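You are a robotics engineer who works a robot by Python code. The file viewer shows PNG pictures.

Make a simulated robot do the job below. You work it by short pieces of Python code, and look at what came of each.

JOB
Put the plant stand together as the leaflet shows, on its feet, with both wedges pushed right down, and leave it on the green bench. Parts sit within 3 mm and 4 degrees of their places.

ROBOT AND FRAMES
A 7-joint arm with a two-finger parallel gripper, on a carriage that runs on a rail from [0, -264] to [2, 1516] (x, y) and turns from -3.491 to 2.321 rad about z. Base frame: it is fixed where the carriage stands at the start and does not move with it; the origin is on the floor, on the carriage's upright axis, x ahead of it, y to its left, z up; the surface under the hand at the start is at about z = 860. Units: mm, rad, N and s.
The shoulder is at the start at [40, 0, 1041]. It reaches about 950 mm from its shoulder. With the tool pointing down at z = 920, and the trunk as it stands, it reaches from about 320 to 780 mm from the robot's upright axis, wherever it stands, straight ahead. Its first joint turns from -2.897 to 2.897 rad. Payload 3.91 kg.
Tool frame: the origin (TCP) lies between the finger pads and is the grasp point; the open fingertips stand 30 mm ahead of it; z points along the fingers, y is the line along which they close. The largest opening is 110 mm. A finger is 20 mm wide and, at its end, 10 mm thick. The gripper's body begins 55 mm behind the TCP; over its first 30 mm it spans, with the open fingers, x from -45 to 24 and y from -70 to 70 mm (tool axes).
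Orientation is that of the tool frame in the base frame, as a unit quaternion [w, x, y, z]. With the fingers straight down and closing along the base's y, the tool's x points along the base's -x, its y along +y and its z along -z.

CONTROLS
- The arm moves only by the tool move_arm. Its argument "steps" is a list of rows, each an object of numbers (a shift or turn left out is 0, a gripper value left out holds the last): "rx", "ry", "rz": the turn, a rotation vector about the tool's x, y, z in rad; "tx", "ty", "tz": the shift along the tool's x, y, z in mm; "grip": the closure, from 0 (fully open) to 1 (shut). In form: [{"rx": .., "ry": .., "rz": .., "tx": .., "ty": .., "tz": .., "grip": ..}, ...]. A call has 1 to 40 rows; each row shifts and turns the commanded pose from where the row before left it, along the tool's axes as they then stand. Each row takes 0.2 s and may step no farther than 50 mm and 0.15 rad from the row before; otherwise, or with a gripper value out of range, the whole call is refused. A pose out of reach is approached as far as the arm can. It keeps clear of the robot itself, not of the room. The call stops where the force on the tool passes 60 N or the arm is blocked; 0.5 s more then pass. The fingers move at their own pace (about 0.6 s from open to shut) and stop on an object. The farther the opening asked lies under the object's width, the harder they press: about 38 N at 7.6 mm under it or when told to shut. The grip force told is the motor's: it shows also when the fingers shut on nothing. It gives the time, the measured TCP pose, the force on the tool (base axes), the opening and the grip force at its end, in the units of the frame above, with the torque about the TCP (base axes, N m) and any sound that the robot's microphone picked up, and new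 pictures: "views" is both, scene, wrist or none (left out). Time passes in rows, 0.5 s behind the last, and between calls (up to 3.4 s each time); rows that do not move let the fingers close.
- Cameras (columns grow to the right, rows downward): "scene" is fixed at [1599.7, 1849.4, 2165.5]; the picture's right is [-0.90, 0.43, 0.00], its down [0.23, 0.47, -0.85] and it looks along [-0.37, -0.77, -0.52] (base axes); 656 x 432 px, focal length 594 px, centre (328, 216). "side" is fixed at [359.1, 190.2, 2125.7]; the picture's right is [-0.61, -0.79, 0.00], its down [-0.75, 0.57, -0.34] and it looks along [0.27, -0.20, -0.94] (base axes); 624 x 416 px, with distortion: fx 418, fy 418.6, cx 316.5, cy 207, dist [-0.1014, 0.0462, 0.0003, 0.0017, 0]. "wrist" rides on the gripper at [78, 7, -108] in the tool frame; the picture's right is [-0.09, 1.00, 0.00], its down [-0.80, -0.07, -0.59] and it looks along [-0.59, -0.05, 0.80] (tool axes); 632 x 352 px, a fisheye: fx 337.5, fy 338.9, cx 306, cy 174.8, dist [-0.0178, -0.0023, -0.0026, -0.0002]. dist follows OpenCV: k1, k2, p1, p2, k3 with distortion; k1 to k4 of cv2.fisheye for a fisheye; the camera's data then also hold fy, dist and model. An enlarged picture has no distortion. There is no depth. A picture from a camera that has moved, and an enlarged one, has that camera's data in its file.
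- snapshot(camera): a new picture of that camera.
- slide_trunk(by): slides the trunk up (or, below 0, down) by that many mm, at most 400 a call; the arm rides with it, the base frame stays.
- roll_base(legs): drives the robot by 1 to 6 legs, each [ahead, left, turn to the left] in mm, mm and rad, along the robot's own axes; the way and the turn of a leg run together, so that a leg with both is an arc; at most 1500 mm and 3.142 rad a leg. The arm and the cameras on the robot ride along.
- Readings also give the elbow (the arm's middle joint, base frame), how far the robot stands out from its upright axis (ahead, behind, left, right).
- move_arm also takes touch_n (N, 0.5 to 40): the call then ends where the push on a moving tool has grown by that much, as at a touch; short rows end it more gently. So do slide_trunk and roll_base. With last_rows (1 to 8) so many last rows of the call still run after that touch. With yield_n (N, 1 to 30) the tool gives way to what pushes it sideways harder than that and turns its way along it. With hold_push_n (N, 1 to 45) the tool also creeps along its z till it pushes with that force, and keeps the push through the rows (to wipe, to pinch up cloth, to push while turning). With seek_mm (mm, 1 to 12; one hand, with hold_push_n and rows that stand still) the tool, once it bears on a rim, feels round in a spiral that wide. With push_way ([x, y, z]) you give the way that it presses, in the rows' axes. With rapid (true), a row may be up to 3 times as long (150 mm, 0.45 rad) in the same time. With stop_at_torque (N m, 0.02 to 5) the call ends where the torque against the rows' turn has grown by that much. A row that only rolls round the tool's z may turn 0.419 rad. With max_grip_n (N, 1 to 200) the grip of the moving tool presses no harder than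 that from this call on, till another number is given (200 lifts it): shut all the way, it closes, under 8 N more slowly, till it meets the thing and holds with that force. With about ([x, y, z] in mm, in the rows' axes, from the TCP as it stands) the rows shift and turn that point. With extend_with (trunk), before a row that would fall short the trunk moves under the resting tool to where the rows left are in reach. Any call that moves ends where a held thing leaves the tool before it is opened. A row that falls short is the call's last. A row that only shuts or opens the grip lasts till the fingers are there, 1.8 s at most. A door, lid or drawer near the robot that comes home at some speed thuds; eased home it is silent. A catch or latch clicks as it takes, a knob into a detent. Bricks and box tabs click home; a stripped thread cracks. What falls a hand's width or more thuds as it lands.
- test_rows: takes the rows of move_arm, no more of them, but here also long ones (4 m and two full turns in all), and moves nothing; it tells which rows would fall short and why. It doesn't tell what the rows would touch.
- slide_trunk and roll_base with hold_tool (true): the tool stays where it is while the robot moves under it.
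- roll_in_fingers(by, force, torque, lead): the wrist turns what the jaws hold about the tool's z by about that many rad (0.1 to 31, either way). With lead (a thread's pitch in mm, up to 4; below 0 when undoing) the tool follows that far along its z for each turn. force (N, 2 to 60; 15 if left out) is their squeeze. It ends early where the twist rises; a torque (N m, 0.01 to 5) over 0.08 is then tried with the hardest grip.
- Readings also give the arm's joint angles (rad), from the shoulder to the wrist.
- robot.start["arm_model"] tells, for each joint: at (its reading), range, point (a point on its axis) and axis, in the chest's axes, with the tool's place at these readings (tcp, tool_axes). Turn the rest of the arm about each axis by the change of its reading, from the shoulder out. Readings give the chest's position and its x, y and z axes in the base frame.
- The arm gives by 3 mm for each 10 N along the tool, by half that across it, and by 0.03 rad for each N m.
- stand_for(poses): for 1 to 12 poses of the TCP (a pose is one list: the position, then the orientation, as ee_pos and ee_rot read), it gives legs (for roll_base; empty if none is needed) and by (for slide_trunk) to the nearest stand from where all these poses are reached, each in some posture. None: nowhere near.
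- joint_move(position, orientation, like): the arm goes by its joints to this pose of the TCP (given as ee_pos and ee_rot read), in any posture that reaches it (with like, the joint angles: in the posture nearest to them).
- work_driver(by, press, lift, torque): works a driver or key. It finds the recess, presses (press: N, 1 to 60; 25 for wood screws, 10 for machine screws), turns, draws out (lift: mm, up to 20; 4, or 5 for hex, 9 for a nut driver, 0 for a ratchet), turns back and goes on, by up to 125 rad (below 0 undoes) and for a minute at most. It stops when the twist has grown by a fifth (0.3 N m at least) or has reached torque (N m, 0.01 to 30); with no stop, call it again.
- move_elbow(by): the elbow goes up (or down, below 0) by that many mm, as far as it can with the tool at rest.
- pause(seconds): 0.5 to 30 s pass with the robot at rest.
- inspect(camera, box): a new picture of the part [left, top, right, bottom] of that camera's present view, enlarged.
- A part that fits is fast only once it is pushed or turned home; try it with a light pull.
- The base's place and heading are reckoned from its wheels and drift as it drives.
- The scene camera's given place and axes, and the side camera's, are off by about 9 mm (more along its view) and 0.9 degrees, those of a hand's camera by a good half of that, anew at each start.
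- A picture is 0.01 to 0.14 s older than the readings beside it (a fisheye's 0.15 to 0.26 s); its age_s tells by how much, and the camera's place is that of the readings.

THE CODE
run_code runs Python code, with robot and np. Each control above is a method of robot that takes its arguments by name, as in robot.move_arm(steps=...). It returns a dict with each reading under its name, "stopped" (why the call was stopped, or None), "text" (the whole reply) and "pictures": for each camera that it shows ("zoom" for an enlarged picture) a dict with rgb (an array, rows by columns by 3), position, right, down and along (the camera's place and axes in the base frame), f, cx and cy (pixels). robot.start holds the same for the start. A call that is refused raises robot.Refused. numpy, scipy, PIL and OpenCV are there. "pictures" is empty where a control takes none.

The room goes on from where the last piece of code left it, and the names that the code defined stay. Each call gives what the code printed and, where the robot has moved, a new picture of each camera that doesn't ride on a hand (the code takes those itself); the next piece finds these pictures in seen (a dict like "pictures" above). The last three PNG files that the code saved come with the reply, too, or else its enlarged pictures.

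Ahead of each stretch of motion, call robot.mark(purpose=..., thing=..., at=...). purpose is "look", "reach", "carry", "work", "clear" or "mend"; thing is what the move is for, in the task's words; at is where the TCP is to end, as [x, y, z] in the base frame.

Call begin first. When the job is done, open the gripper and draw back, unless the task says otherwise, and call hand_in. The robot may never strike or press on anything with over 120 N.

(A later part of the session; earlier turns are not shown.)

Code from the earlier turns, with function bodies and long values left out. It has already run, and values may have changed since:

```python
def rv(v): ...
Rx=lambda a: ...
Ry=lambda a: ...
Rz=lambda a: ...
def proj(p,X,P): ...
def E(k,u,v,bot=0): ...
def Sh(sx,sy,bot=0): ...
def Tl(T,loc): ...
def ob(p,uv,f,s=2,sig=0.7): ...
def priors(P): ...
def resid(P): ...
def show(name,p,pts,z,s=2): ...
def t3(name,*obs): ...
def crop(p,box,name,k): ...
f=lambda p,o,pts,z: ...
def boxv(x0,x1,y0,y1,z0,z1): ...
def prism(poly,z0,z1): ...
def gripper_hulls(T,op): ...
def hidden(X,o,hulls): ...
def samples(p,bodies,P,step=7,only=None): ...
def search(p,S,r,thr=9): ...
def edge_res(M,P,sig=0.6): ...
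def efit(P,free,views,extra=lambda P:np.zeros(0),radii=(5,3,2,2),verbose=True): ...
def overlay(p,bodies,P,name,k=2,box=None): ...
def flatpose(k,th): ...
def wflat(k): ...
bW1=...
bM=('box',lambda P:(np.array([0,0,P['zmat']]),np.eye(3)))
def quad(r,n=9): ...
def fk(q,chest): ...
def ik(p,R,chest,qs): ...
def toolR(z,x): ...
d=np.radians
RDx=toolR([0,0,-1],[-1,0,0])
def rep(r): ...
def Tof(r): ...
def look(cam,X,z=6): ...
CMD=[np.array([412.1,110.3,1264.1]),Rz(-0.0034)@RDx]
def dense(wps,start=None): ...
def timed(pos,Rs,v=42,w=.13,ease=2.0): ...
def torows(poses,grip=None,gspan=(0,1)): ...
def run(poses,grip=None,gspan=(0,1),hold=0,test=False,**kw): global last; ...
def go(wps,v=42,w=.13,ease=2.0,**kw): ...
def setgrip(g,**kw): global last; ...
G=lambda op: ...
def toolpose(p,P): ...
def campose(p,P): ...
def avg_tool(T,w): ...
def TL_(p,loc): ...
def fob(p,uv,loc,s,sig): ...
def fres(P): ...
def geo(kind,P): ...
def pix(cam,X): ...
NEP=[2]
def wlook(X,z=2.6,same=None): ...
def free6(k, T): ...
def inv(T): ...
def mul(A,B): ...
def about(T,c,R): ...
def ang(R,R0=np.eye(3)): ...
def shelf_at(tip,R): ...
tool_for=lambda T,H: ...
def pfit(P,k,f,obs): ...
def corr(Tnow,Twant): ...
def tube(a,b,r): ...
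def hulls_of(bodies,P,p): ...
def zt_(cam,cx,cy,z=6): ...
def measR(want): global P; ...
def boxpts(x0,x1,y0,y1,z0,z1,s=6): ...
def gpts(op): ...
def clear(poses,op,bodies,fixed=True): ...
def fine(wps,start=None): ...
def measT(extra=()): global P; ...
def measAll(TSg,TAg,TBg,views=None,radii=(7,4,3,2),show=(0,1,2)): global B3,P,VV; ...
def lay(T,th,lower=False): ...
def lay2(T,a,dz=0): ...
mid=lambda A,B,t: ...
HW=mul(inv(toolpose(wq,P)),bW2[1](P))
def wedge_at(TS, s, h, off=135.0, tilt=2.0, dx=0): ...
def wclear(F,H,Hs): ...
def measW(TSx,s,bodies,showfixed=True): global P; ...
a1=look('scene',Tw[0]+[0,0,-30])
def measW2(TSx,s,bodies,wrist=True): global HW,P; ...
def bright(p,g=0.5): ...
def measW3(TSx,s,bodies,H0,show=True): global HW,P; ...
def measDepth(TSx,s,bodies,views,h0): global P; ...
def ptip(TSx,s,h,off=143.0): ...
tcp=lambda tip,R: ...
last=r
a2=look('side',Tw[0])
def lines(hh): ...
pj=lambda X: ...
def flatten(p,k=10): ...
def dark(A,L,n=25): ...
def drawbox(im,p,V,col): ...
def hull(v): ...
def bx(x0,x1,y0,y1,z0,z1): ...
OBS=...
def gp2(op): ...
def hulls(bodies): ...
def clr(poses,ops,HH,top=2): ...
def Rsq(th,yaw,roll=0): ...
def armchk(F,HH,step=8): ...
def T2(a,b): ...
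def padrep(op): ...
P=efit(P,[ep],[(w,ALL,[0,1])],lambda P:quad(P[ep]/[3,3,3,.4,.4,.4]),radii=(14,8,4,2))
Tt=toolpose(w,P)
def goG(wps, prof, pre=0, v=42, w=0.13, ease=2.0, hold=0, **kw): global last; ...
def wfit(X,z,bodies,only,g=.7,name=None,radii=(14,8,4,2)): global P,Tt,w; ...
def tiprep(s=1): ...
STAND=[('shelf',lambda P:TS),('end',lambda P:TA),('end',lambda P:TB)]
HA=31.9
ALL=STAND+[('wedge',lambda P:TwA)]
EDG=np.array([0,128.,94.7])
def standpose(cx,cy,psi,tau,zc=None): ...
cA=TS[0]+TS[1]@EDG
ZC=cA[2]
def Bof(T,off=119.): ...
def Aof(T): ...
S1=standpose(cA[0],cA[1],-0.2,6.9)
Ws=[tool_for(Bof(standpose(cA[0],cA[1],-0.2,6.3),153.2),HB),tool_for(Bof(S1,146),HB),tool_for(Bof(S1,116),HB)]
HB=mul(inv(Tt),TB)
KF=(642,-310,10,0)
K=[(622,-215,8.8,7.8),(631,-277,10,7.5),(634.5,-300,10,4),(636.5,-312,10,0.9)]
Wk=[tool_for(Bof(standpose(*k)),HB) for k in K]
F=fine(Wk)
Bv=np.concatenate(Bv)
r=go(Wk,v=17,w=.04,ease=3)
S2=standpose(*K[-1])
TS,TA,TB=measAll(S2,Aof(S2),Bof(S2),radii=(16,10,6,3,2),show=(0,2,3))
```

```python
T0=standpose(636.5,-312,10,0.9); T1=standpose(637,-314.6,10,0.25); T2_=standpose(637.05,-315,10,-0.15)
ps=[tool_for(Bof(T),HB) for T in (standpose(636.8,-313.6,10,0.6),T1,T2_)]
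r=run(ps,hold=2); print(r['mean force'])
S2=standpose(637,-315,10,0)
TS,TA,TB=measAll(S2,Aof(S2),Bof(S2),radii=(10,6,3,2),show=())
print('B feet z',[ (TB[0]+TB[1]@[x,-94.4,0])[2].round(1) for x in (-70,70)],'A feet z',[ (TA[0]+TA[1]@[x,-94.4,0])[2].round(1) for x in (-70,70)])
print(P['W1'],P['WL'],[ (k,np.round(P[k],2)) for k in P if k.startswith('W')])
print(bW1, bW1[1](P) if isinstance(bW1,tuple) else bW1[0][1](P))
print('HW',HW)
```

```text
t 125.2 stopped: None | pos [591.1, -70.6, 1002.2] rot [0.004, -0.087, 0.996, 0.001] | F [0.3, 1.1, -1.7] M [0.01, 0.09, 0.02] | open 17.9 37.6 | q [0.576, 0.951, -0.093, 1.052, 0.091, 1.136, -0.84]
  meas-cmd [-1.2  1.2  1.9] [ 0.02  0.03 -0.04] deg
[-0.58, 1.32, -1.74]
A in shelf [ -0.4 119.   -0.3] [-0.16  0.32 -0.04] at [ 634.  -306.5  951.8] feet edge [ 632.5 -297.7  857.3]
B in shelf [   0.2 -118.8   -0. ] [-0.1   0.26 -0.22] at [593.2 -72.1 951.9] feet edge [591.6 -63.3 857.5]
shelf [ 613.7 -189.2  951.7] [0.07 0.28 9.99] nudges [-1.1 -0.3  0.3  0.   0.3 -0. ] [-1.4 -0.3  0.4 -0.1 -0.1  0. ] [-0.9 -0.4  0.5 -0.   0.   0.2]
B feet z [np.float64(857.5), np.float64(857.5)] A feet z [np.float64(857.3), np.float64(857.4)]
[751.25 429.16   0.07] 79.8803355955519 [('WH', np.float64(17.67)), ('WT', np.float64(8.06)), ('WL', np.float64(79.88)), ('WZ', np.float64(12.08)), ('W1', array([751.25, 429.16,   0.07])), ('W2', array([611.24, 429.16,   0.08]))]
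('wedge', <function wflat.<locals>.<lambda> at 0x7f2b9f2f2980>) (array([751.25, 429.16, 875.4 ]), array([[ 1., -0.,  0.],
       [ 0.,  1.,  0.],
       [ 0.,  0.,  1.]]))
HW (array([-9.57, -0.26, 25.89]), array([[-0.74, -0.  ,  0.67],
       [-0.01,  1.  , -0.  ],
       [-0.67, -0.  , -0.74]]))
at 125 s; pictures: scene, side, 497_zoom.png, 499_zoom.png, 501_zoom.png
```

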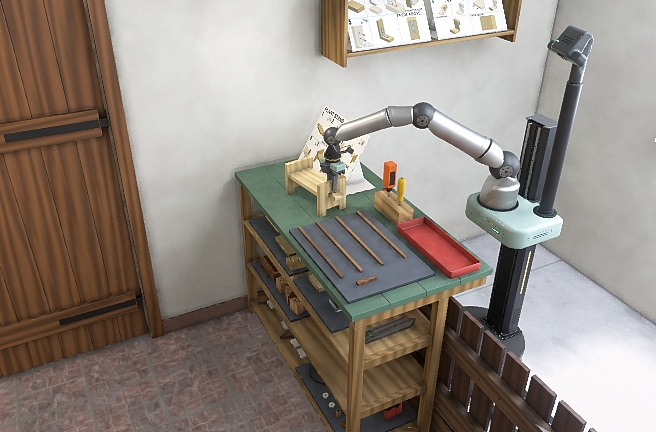

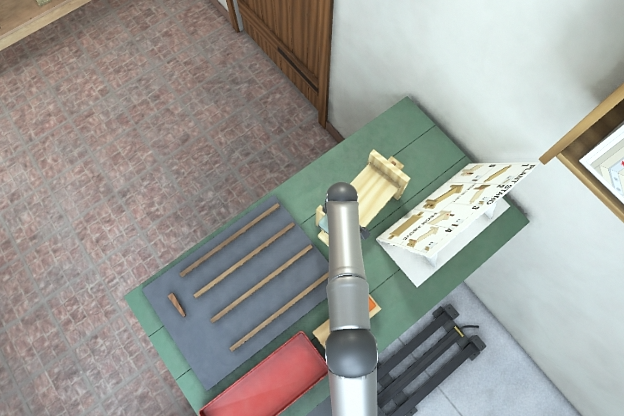

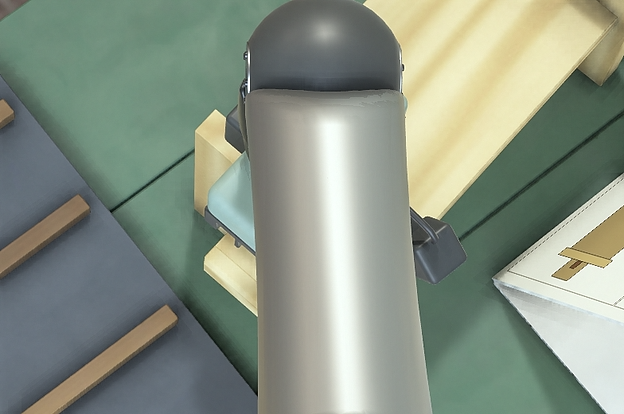

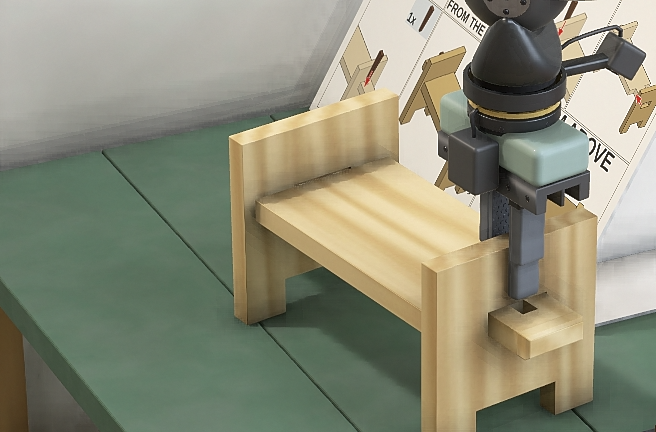

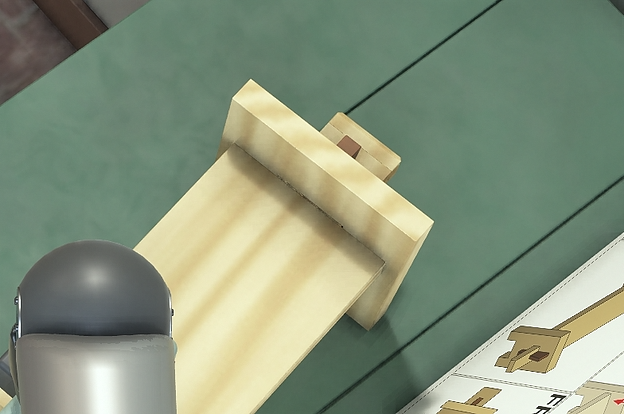

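```python
TwA=wedge_at(TS,1,HA-80,off=132.1,tilt=3.5); HH={**OBS,**hulls(ALL)}
robot.mark(purpose='clear',thing='plant stand',at=[float(x) for x in (CMD[0]+[0,0,55]).round(0)])
CMD[0]=CMD[0]+[0,0,0]
pk=np.array([748.2,429.2,901.6])
Wu=[(CMD[0]+[0,0,45],CMD[1]),(CMD[0]+[10,30,66],CMD[1]),(pk+[-25,-90,100],RDx),(pk+[0,0,38],RDx)]
F=fine(Wu); clr(F,40,HH,1); rt=go(Wu,test=True,v=44); go([(pk,RDx)],test=True)
print(bM)
```

```text
up [(9.6, 'shelf0_6', 0), (9.6, 'shelf0_8', 0)]
  lo [(9.7, 'shelf0_0', 0), (10.5, 'shelf0_5', 0)]
  body [(47.5, 'end2_3', 0), (93.6, 'end2_4', 0)]
  bump [(47.9, 'end2_3', 0), (94.1, 'end2_4', 0)]
  wrist [(94.4, 'end2_3', 0), (140.6, 'end2_4', 0)]
  cam [(86.8, 'end2_3', 0), (89.3, 'driver', 3)]
16 rows: every row is in reach
15 rows: every row is in reach
('box', <function <lambda> at 0x7f2b9f2f2ac0>)
at 125 s; pictures: scene, side
```

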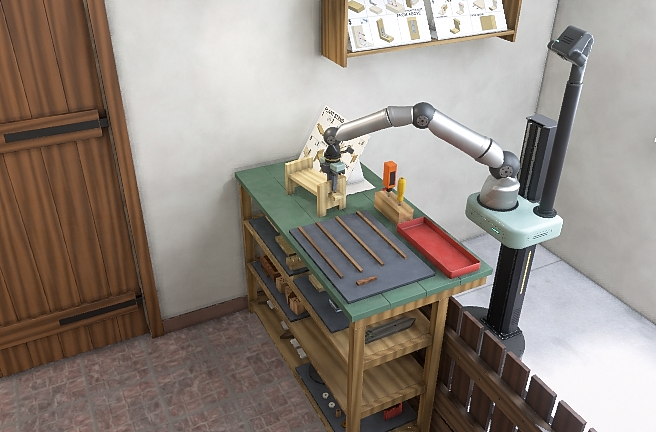

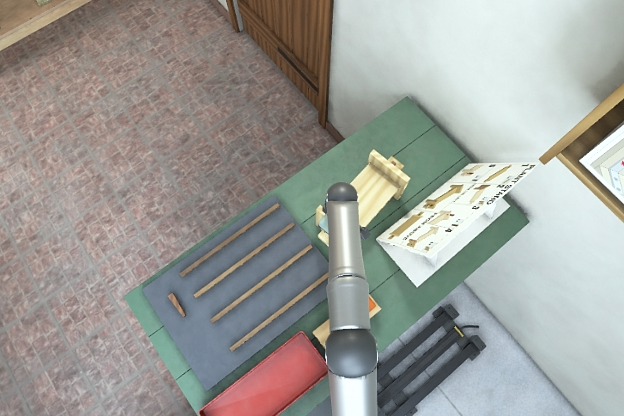

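```python
r=setgrip(G(40))
robot.mark(purpose='reach',thing='second wedge',at=[float(x) for x in pk.round(0)])
r=go(Wu,v=44,ease=2.5)
TW1=bW1[1](P)
wfit(TW1[0]+[-35,0,0],2.4,[bW1,bM],[0,1],g=.8,radii=(24,14,6,3),name='a.png')
print('tool',Tt[0].round(1),ang(Tt[1],RDx))
TS,TA,TB=measAll(TS,TA,TB,radii=(5,3,2),show=())
TwA=wedge_at(TS,1,HA-80,off=132.1,tilt=3.5)
sA=look('side',TwA[0],6); Tw,Bx=measDepth(TS,1,STAND,[sA],HA-80); overlay(sA,Bx,P,'b.png',6,(230,130,400,290))
overlay(VV[1],STAND,P,'c.png')
```

```text
t 125.8 stopped: None | pos [591.1, -70.7, 1002.3] rot [0.004, -0.087, 0.996, 0.001] | F [-0.4, -0.5, 0.3] M [0.01, -0.02, 0.0] | open 39.5 0.1 | q [0.576, 0.953, -0.094, 1.052, 0.091, 1.136, -0.84]
t 129.7 stopped: None | pos [747.8, 429.9, 940.9] rot [0.0, 0.003, 1.0, -0.001] | F [-0.6, 0.2, -0.3] M [-0.02, 0.01, 0.03] | open 39.5 0.0 | q [-0.194, 1.189, -0.115, 0.754, 0.112, 1.203, 0.119]
  meas-cmd [-0.4  0.7  1.3] [-0.11  0.   -0.34] deg
n 180 med|e| px 0.11 [180]
  e39 [-0.16 -0.69 -0.71 -0.    0.04  0.15] +- [0.34 0.25 0.39 0.22 0.23 0.06]
true-cmd [-0.6  0.1  0.6] [-0.16 -0.07 -0.19]
tool [747.6 429.3 940.2] [-0.16 -0.07 -0.19]
A in shelf [ -0.4 118.9  -0.3] [-0.2   0.24 -0.04] at [ 634.  -306.4  951.8] feet edge [ 632.5 -297.8  857.4]
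B in shelf [   0.3 -119.    -0.1] [-0.02  0.24 -0.1 ] at [593.3 -72.  951.8] feet edge [591.7 -63.1 857.4]
shelf [ 613.7 -189.2  951.6] [ 0.03  0.22 10.01] nudges [-0.  -0.  -0.1 -0.  -0.1  0. ] [-0.   0.1  0.  -0.1  0.   0. ] [ 0.   0.2 -0.1  0.  -0.  -0.1]
head over tenon top 31.29  x 0.28 off 136.42 ang to upright [3.58 0.4  0.04]
at 130 s; pictures: scene, side, a.png, b.png, c.png
```

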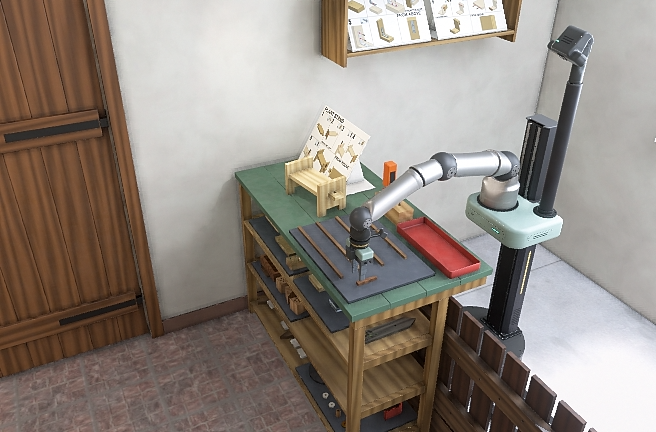

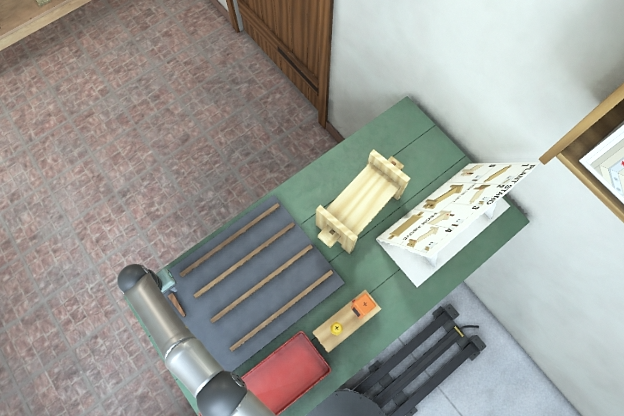

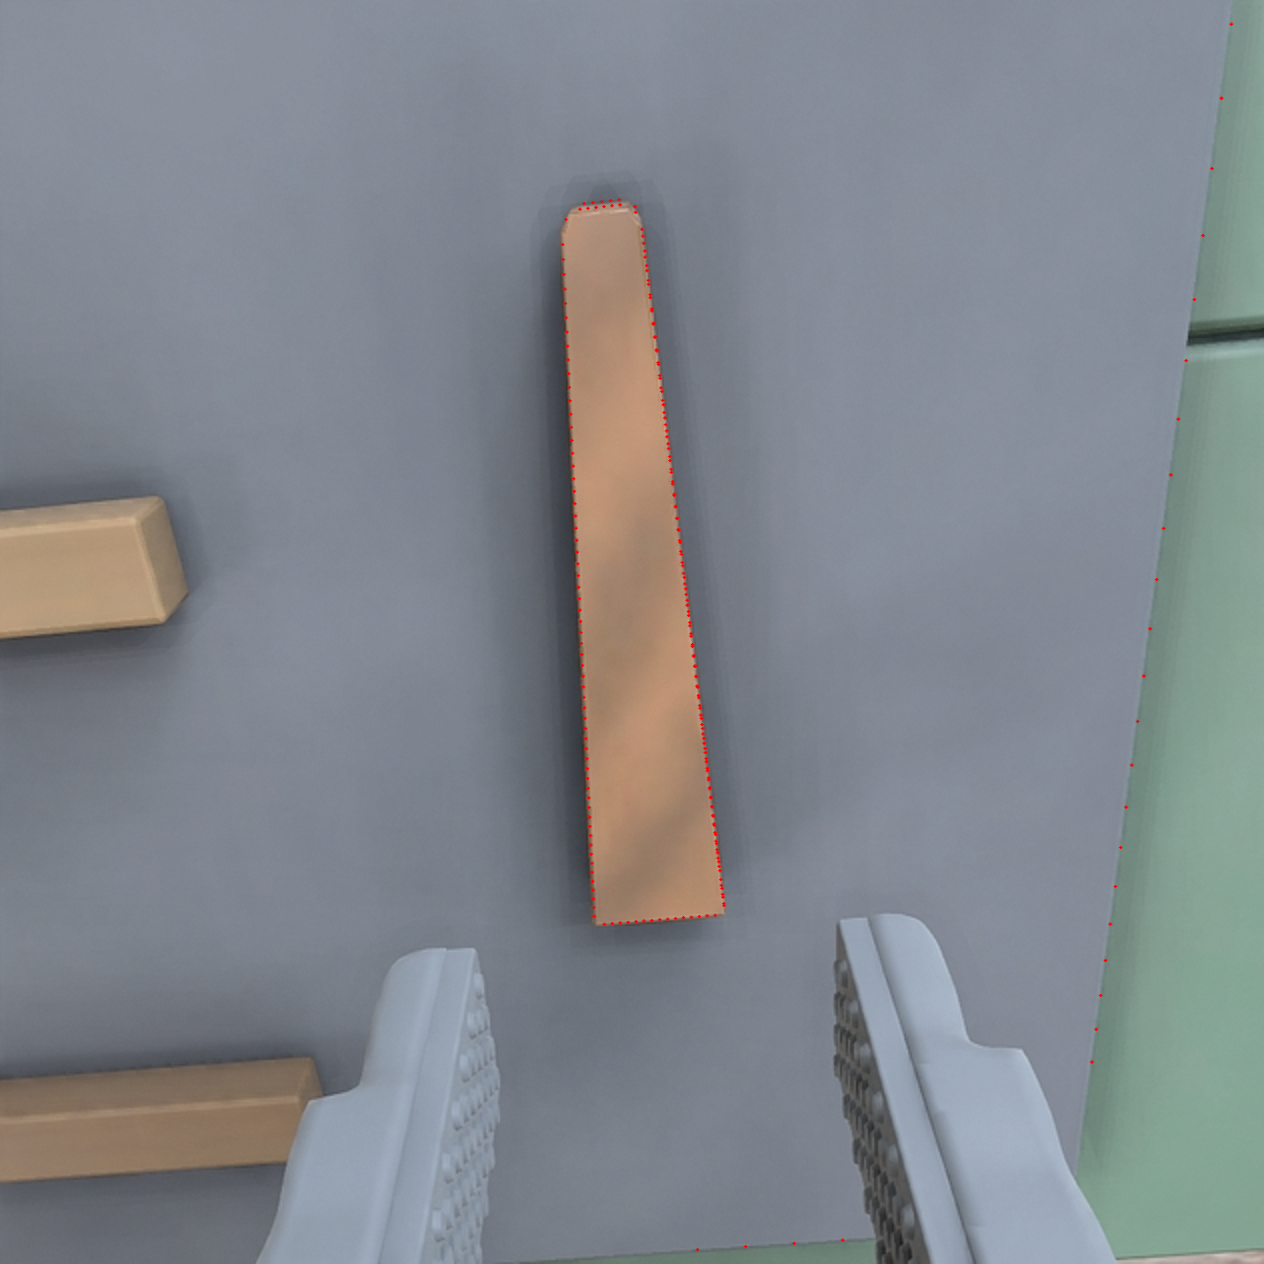

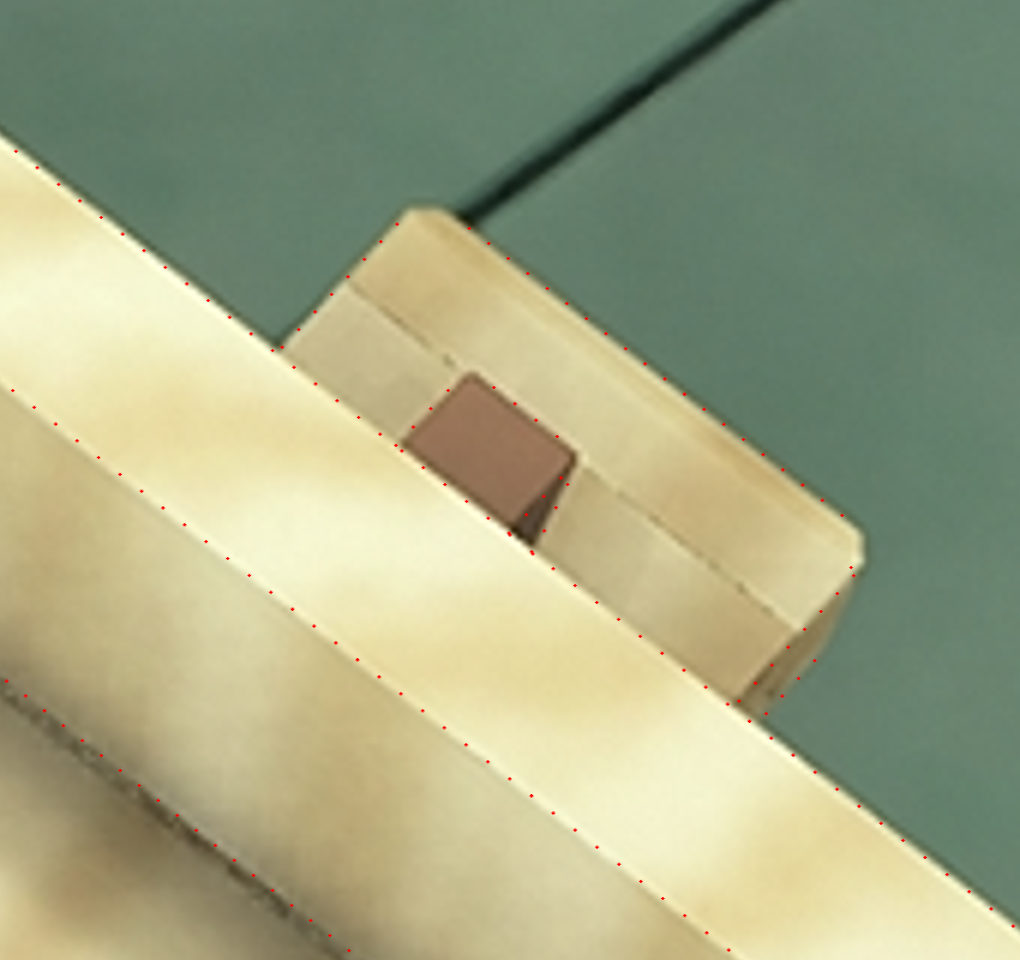

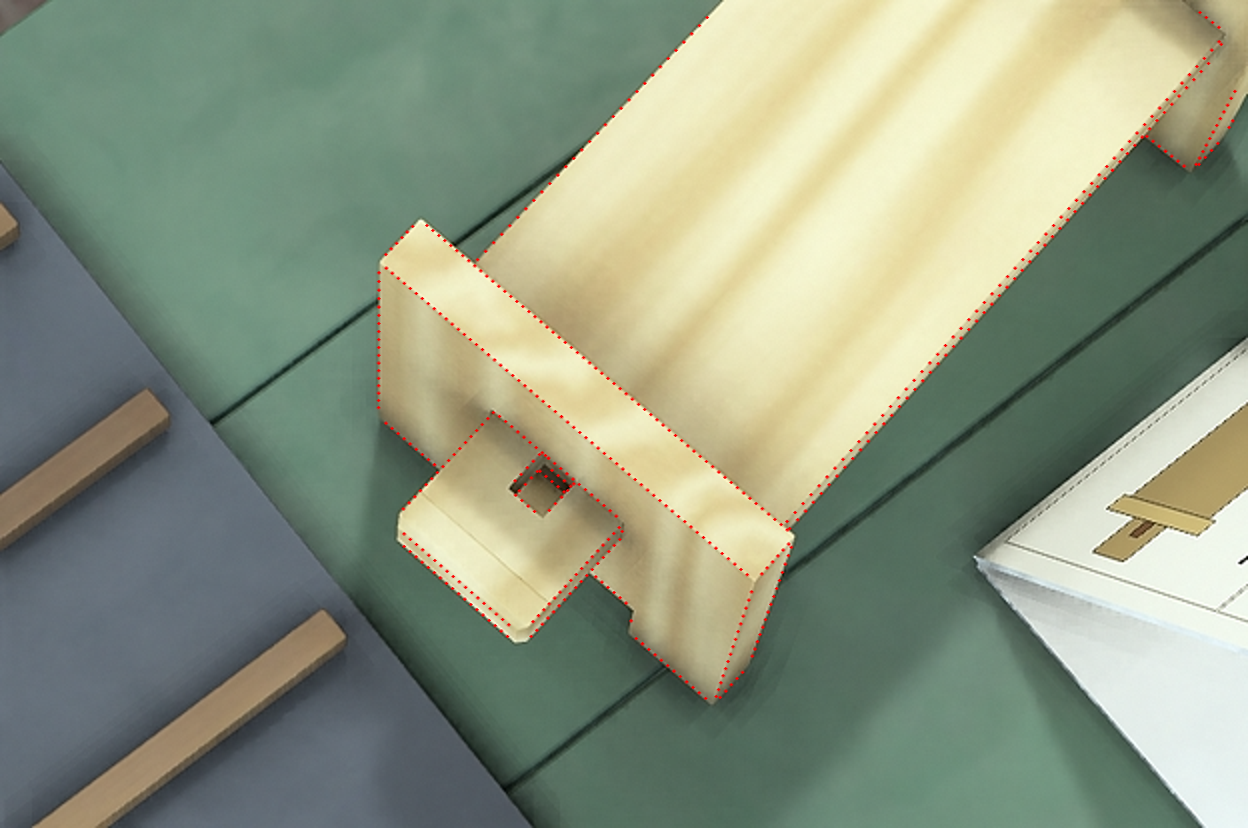

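```python
CMD[0]=Tt[0].copy(); CMD[1]=mid(CMD[1],Tt[1],.7)
pk=np.array([747.6,429.2,902.0])
r=go([(pk,RDx)],v=12,ease=2)
wfit(TW1[0]+[-35,0,0],2.2,[bW1,bM],[0,1],g=.8,radii=(12,6,3))
print('tool',Tt[0].round(1),ang(Tt[1],RDx))
if abs(Tt[0][2]-902)<1.8 and abs(Tt[0][1]-429.2)<2.5:
    r=setgrip(1.0)
    w=bright(wlook(TW1[0]+[-35,0,0],2.2),.8); ep=w['ep']
    H0=mul(inv(Tt),TW1); P['h']=np.zeros(6)
    fW=lambda P,w=w,H=H0: mul(toolpose(w,P),(H[0]+P['h'][:3],rv(d(P['h'][3:]))@H[1]))
    P=efit(P,['h'],[(w,[('wedge',fW)])],lambda P:quad(P['h']/[1,2,.7,1,.5,2]),radii=(14,8,4,2))
    HW=mul(inv(toolpose(w,P)),fW(P)); print(HW[0].round(2),ang(HW[1],RDx.T)); overlay(w,[('wedge',fW)],P,'a.png')
```

```text
t 131.2 stopped: None | pos [748.8, 428.2, 902.7] rot [0.001, 0.003, 1.0, -0.001] | F [0.4, 0.3, 2.2] M [0.03, 0.0, 0.01] | open 39.5 0.1 | q [-0.19, 1.25, -0.11, 0.74, 0.113, 1.155, 0.119]
  meas-cmd [ 1.2 -1.   0.7] [-0.11 -0.11 -0.34] deg
n 118 med|e| px 0.06 [118]
  e40 [ 0.76  0.9   0.01  0.01 -0.02  0.14] +- [0.33 0.16 0.4  0.39 0.39 0.07]
true-cmd [2.1 0.  0.5] [-0.1  -0.13 -0.15]
tool [749.7 429.2 902.5] [-0.1  -0.13 -0.15]
t 131.7 stopped: None | pos [748.9, 428.4, 902.7] rot [0.001, -0.001, 1.0, 0.0] | F [-0.6, 0.7, 2.3] M [-0.04, 0.01, 0.0] | open 16.4 38.1 | q [-0.19, 1.25, -0.108, 0.74, 0.113, 1.155, 0.112]
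n 108 med|e| px 0.07 [108]
  h [-0.07 -0.19 -2.03  0.14  0.17 -0.09] +- [0.1  0.12 0.24 0.96 0.44 0.08]
[-1.58 -0.2  25.12] [ 0.04  0.3  -0.32]
at 132 s; pictures: scene, side, a.png
```

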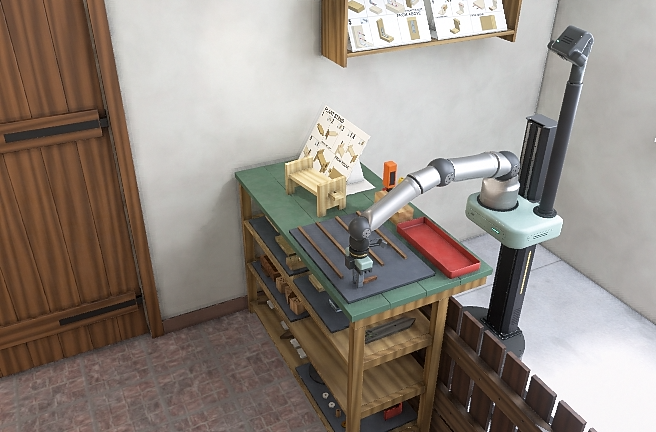

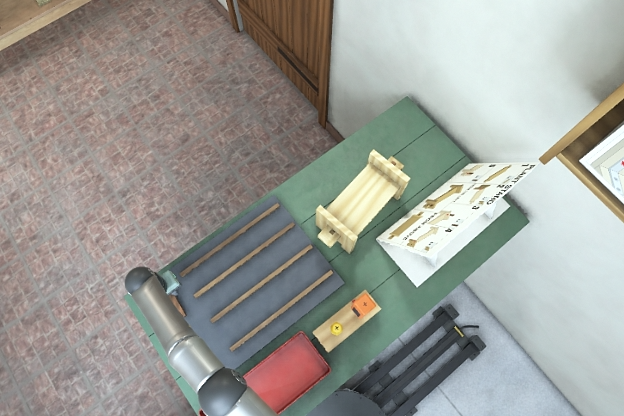

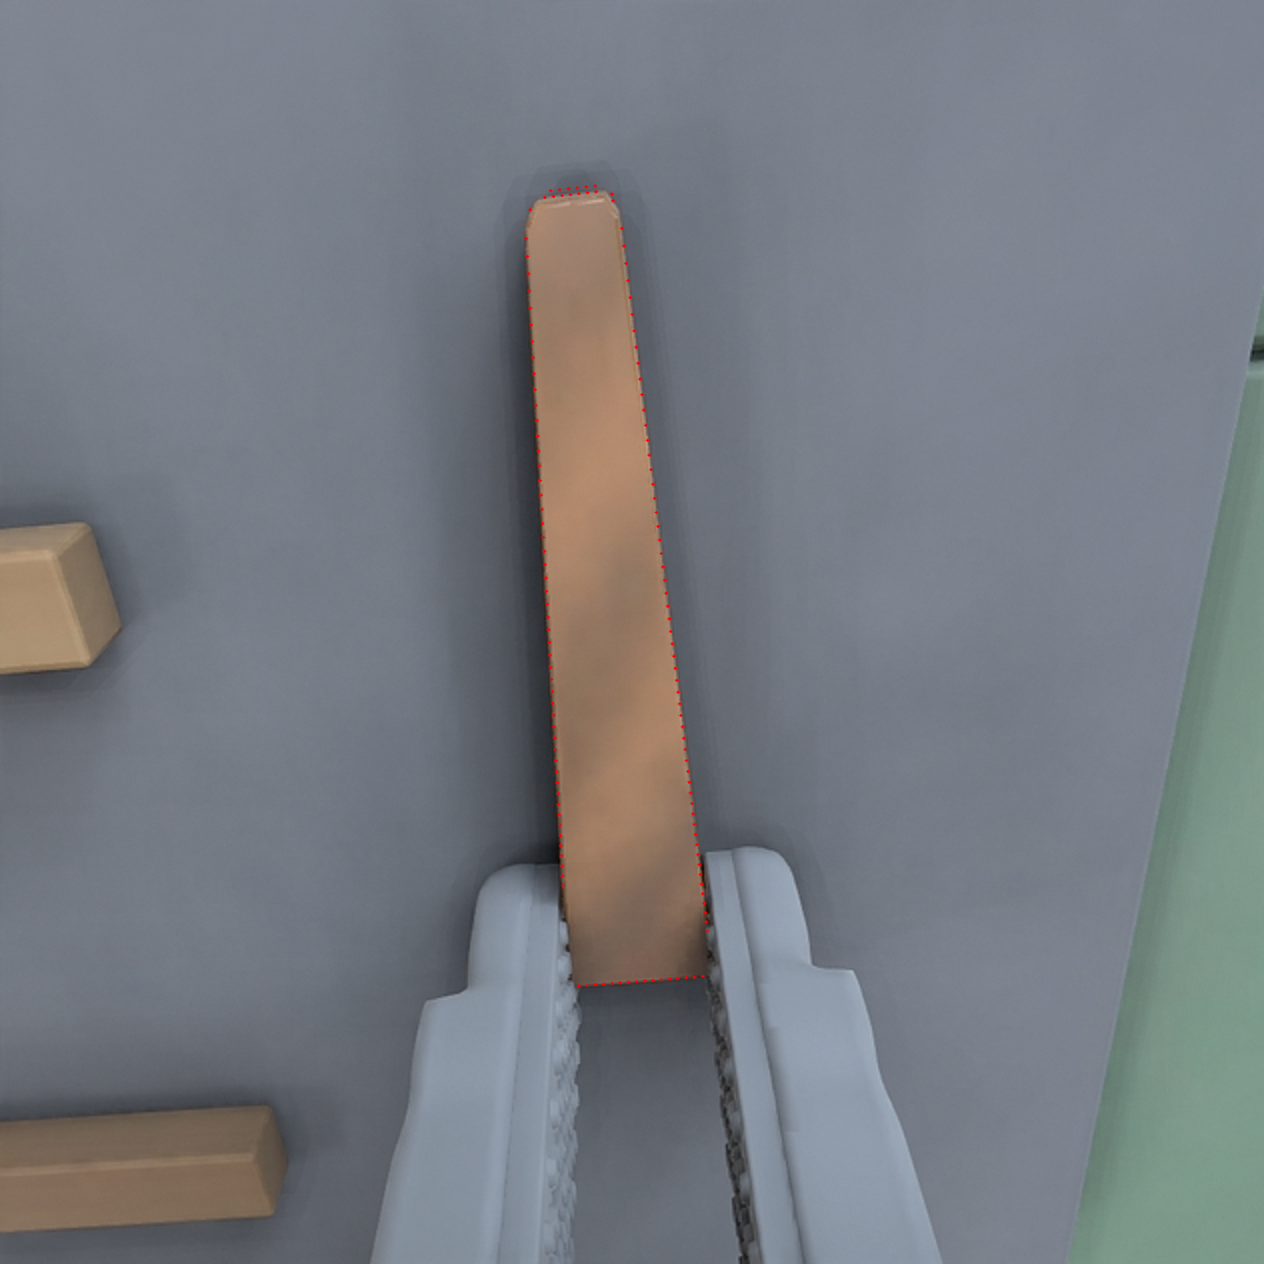

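```python
CMD[0]=CMD[0]+[0,0,0]
HW=(HW[0]+[0,0,-.5],HW[1])
Tin=tool_for(wedge_at(TS,-1,10,off=135.5,tilt=2.0),HW); print(Tin[0].round(1),Tin[1].round(3))
def Rt(pitch,yaw): return Rz(d(yaw))@Ry(d(pitch-90))@RDx
Wc=[(CMD[0]+[-4,-6,45],RDx),(np.array([695,260,1035.]),Rt(72,2)),(np.array([622,70,1090.]),Rt(42,6)),(Tin[0]+[6,24,28],mid(Tin[1],Rt(42,8),.33)),Tin]
F=fine(Wc); HH={**OBS,**hulls(ALL)}
clr(F[3:],17,HH,1); wclear(F,HW,list(HH.values()))
def armchk2(F,step=6):
    chest=np.array(last['chest position']); q=np.array(last['joint angles'])
    DR=boxpts(350,394,0,44,960,1086,6); SC=boxpts(354,390,102,138,927,1050,6); LF=np.array([[513-155*t,-169,858+265*t] for t in np.linspace(0,1,40)])
    for p,R in F[::step]+[F[-1]]:
        q,e=ik(p,R,chest,q); pts=fk(q,chest)[2]
        el,wr=pts[3],pts[5]; X=el+np.linspace(0,1,40)[:,None]*(wr-el)
        print(q.round(2),round(e,1),'elbow',el.round(0),'wrist',wr.round(0),[int(np.linalg.norm(X[:,None]-O[None],axis=2).min()) for O in (DR,SC,LF)])
armchk2(F+[tool_for(wedge_at(TS,-1,-12,off=135,tilt=2.0),HW)]); go(Wc,test=True,v=40,w=.11)
```

```text
[ 565.7  -57.2 1048.7] [[ 0.01 -0.17  0.98]
 [-0.03  0.98  0.17]
 [-1.   -0.03  0.  ]]
  up [(26.9, 'mat', 0), (29.7, 'end2_3', 54)]
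  lo [(26.9, 'mat', 0), (30.4, 'end2_3', 54)]
  body [(17.0, 'end2_3', 54), (49.6, 'leaf', 55)]
  bump [(64.4, 'end2_3', 55), (64.5, 'driver', 55)]
  wrist [(20.2, 'driver', 47), (36.7, 'leaf', 54)]
  cam [(19.0, 'driver', 45), (29.7, 'block', 53)]
wedge clearance [-11  26  48  63  75  85  94 102 109 116 123 118  95  71  56  47  37  25  12   3] 3.0
[-0.17  1.25 -0.04  0.74  0.04  1.15  0.14] 0.0 elbow [ 407.  380. 1219.] wrist [ 748.  429. 1107.] [361, 295, 559]
[-0.14  1.08 -0.02  0.9   0.01  1.12  0.13] 0.0 elbow [ 390.  369. 1278.] wrist [ 732.  414. 1168.] [376, 322, 560]
[-0.06  0.89 -0.    1.18 -0.    0.91  0.04] 0.0 elbow [ 359.  338. 1343.] wrist [ 692.  357. 1202.] [374, 330, 549]
[ 0.07  0.75  0.01  1.4   0.03  0.73 -0.11] 0.0 elbow [ 325.  300. 1387.] wrist [ 648.  282. 1224.] [342, 311, 511]
[ 0.22  0.63  0.05  1.58  0.14  0.53 -0.34] 0.0 elbow [ 288.  266. 1419.] wrist [ 596.  215. 1237.] [296, 280, 456]
[ 0.44  0.54  0.14  1.71  0.46  0.37 -0.8 ] 0.0 elbow [ 248.  226. 1440.] wrist [ 541.  144. 1243.] [236, 244, 381]
[ 0.63  0.51  0.18  1.8   1.11  0.37 -1.57] 0.0 elbow [ 220.  195. 1447.] wrist [ 488.   76. 1235.] [179, 210, 299]
[ 0.71  0.54  0.06  1.86  1.66  0.61 -2.21] 0.0 elbow [ 214.  172. 1440.] wrist [ 435.   13. 1201.] [122, 181, 212]
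[ 0.82  0.64  0.02  1.86  1.85  0.92 -2.5 ] 0.0 elbow [ 215.  131. 1416.] wrist [ 388.  -45. 1152.] [79, 178, 130]
[ 0.9   0.79  0.02  1.8   1.95  1.2  -2.66] 0.0 elbow [ 224.   87. 1375.] wrist [ 367.  -82. 1089.] [71, 178, 87]
[ 0.92  0.93  0.02  1.74  2.01  1.35 -2.75] 0.0 elbow [ 239.   59. 1330.] wrist [ 364.  -93. 1026.] [60, 166, 87]
21 rows: every row is in reach
at 132 s; pictures: scene, side
```

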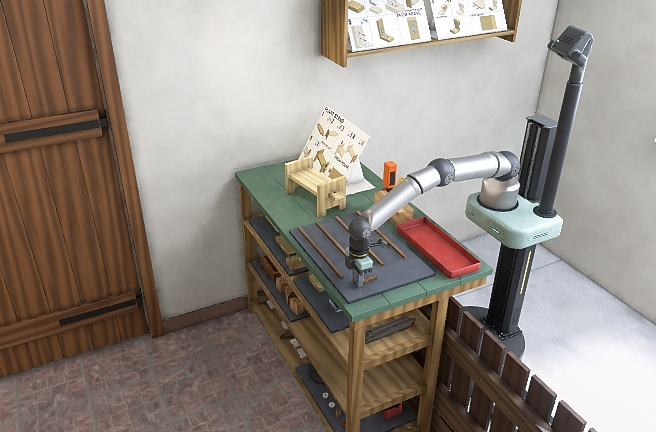

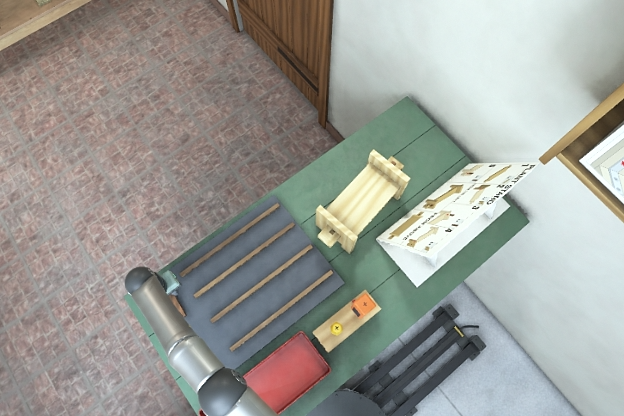

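```python
Tin=tool_for(wedge_at(TS,-1,13,off=140,tilt=2.0),HW)
Wc=[(CMD[0]+[-4,-6,45],RDx),(np.array([700,260,1035.]),Rt(72,2)),(np.array([640,66,1090.]),Rt(42,6)),(Tin[0]+[14,18,28],mid(Tin[1],Rt(42,8),.33)),Tin]
F=fine(Wc); clr(F[3:],17,HH,1); wclear(F,HW,list(HH.values()))
robot.mark(purpose='carry',thing='second wedge',at=[float(x) for x in tool_for(wedge_at(TS,-1,-13,off=135,tilt=2.0),HW)[0].round(0)])
r=go(Wc,v=38,w=.11,ease=3)
Tw=measW3(TS,-1,STAND,HW)
```

```text
up [(26.8, 'mat', 0), (32.7, 'end2_3', 54)]
  lo [(26.8, 'mat', 0), (33.4, 'end2_3', 54)]
  body [(20.2, 'end2_3', 55), (50.4, 'leaf', 54)]
  bump [(63.7, 'driver', 54), (67.4, 'end2_3', 55)]
  wrist [(23.6, 'driver', 48), (40.1, 'leaf', 54)]
  cam [(28.4, 'block', 54), (29.2, 'driver', 46)]
wedge clearance [-11  26  48  63  75  85  94 102 109 116 123 113  88  64  55  44  36  22  13   7] 7.4
t 136.6 stopped: None | pos [565.4, -54.4, 1050.3] rot [0.707, -0.069, 0.702, 0.051] | F [0.9, -0.2, 0.7] M [-0.01, 0.04, 0.01] | open 16.4 38.3 | q [1.775, 1.728, 1.496, 1.778, 0.112, 0.161, -1.88]
  meas-cmd [ 0.4 -1.6 -1.4] [ 0.18 -0.16 -0.31] deg
Traceback (most recent call last):
  File "code20", line 8, in wlook
    p=look('wrist',X,z)
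  File "code15", line 13, in look
    u=pix(cam,X)[0]; return zt_(cam,u[0],u[1],z)
                            ~~~^^^^^^^^^^^^^^^^^
  File "code31", line 11, in zt_
    p=zoom(cam,cx,cy,z); p['tool']=Tof(last); p['op']=last['opening']; p['elbow']=np.array(last['elbow']); p['sh']=np.array(last['chest position'])+[40,0,0]
  File "code5", line 9, in zoom
    r=robot.inspect(camera=cam,box=box); p=r['pictures']['zoom']; p['cam']=cam
Refused: -19 is not a number from 0 to 352
at 137 s; pictures: scene, side, 532_zoom.png
```

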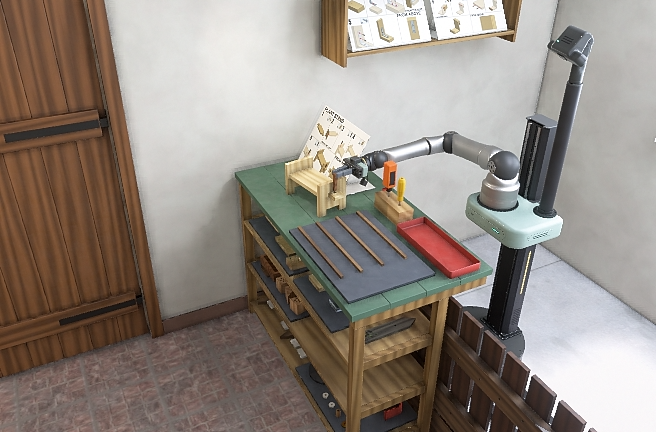

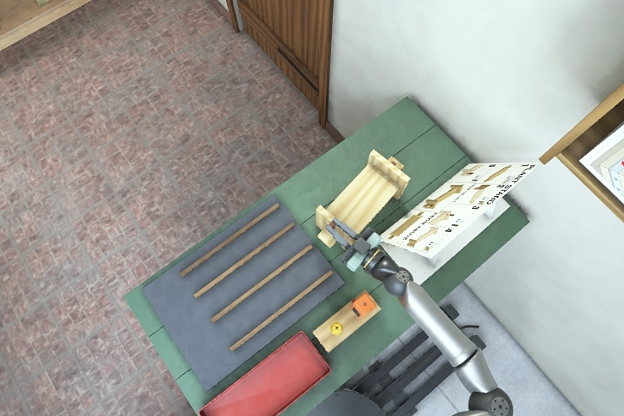

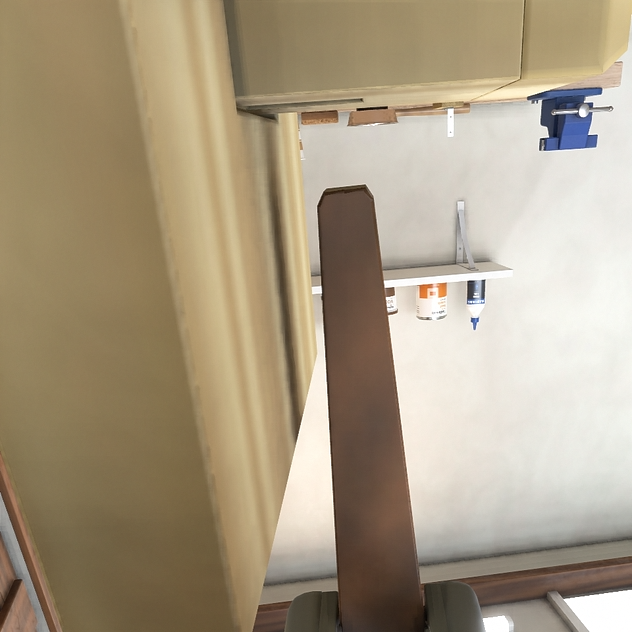

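```python
print(last['elbow'],last['joint angles'])
def measW4(H0,show=True):
    global P,HW,w,Tt,a1,a2
    hole=TS[0]+TS[1]@[0,-135,-9]
    u0=pix('wrist',hole+[0,0,25])[0]
    w=zt_('wrist',u0[0],max(u0[1],352/2/2.2+1),2.2); NEP[0]+=1; w['ep']=ep='e%d'%NEP[0]; P[ep]=np.zeros(6); w['tool']=avg_tool(w['tool'],w); w=bright(w,.6)
    P['h']=np.zeros(6)
    fW=lambda P,w=w,H=H0: mul(toolpose(w,P),(H[0]+P['h'][:3],rv(d(P['h'][3:]))@H[1])); Bx=STAND+[('wedge',fW)]
    P=efit(P,[ep],[(w,Bx,[0,2])],lambda P:quad(P[ep]/[2,2,2,.3,.3,.3]),radii=(16,10,6,3),verbose=False)
    Tw=fW(P); a1=look('scene',Tw[0]+[0,0,-50]); a2=look('side',Tw[0]+[0,0,-60])
    for a in (a1,a2): a.pop('elbow'); a['op']=a['op']+1
    P=efit(P,[ep,'h'],[(w,Bx,[0,2,3]),(a1,Bx,[3]),(a2,Bx,[3])],lambda P:np.r_[quad(P[ep]/[2,2,2,.3,.3,.3]),quad(P['h']/[.6,.4,.8,.6,.6,.6])],radii=(5,3,2,2))
    Tw=fW(P); Tt=toolpose(w,P); HW=mul(inv(Tt),Tw)
    tipl=mul(inv(TS),(Tw[0]-Tw[1][:,0]*P['WL'],Tw[1]))[0]; print('tip in shelf frame: x %.2f off %.2f h %.2f'%(tipl[0],-tipl[1],-tipl[2]-8.7),'ang',ang(Tw[1],wedge_at(TS,-1,0)[1]))
    print('true-cmd',(Tt[0]-CMD[0]).round(1),ang(Tt[1],CMD[1]))
    if show: overlay(w,Bx,P,'a.png'); overlay(a1,Bx,P,'b.png',5,(240,110,420,310)); overlay(a2,Bx,P,'c.png',6,(230,120,390,280))
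    return Tw
Tw=measW4(HW)
```

```text
[3.7, -60.7, 1068.5] [1.775, 1.728, 1.496, 1.778, 0.112, 0.161, -1.88]
n 353 med|e| px 0.09 [304, 36, 13]
  e43 [-0.74  0.12 -2.21 -0.43  0.39  0.21] +- [0.18 0.09 0.04 0.09 0.07 0.07]
  h [ 0.15  0.08  0.57 -0.44 -0.38  0.02] +- [0.14 0.06 0.2  0.22 0.23 0.06]
tip in shelf frame: x 0.02 off 138.90 h 9.46 ang [-0.14 -0.16  0.34]
true-cmd [-0.6 -1.  -3.4] [-0.23  0.2  -0.12]
at 137 s; pictures: a.png, b.png, c.png
```

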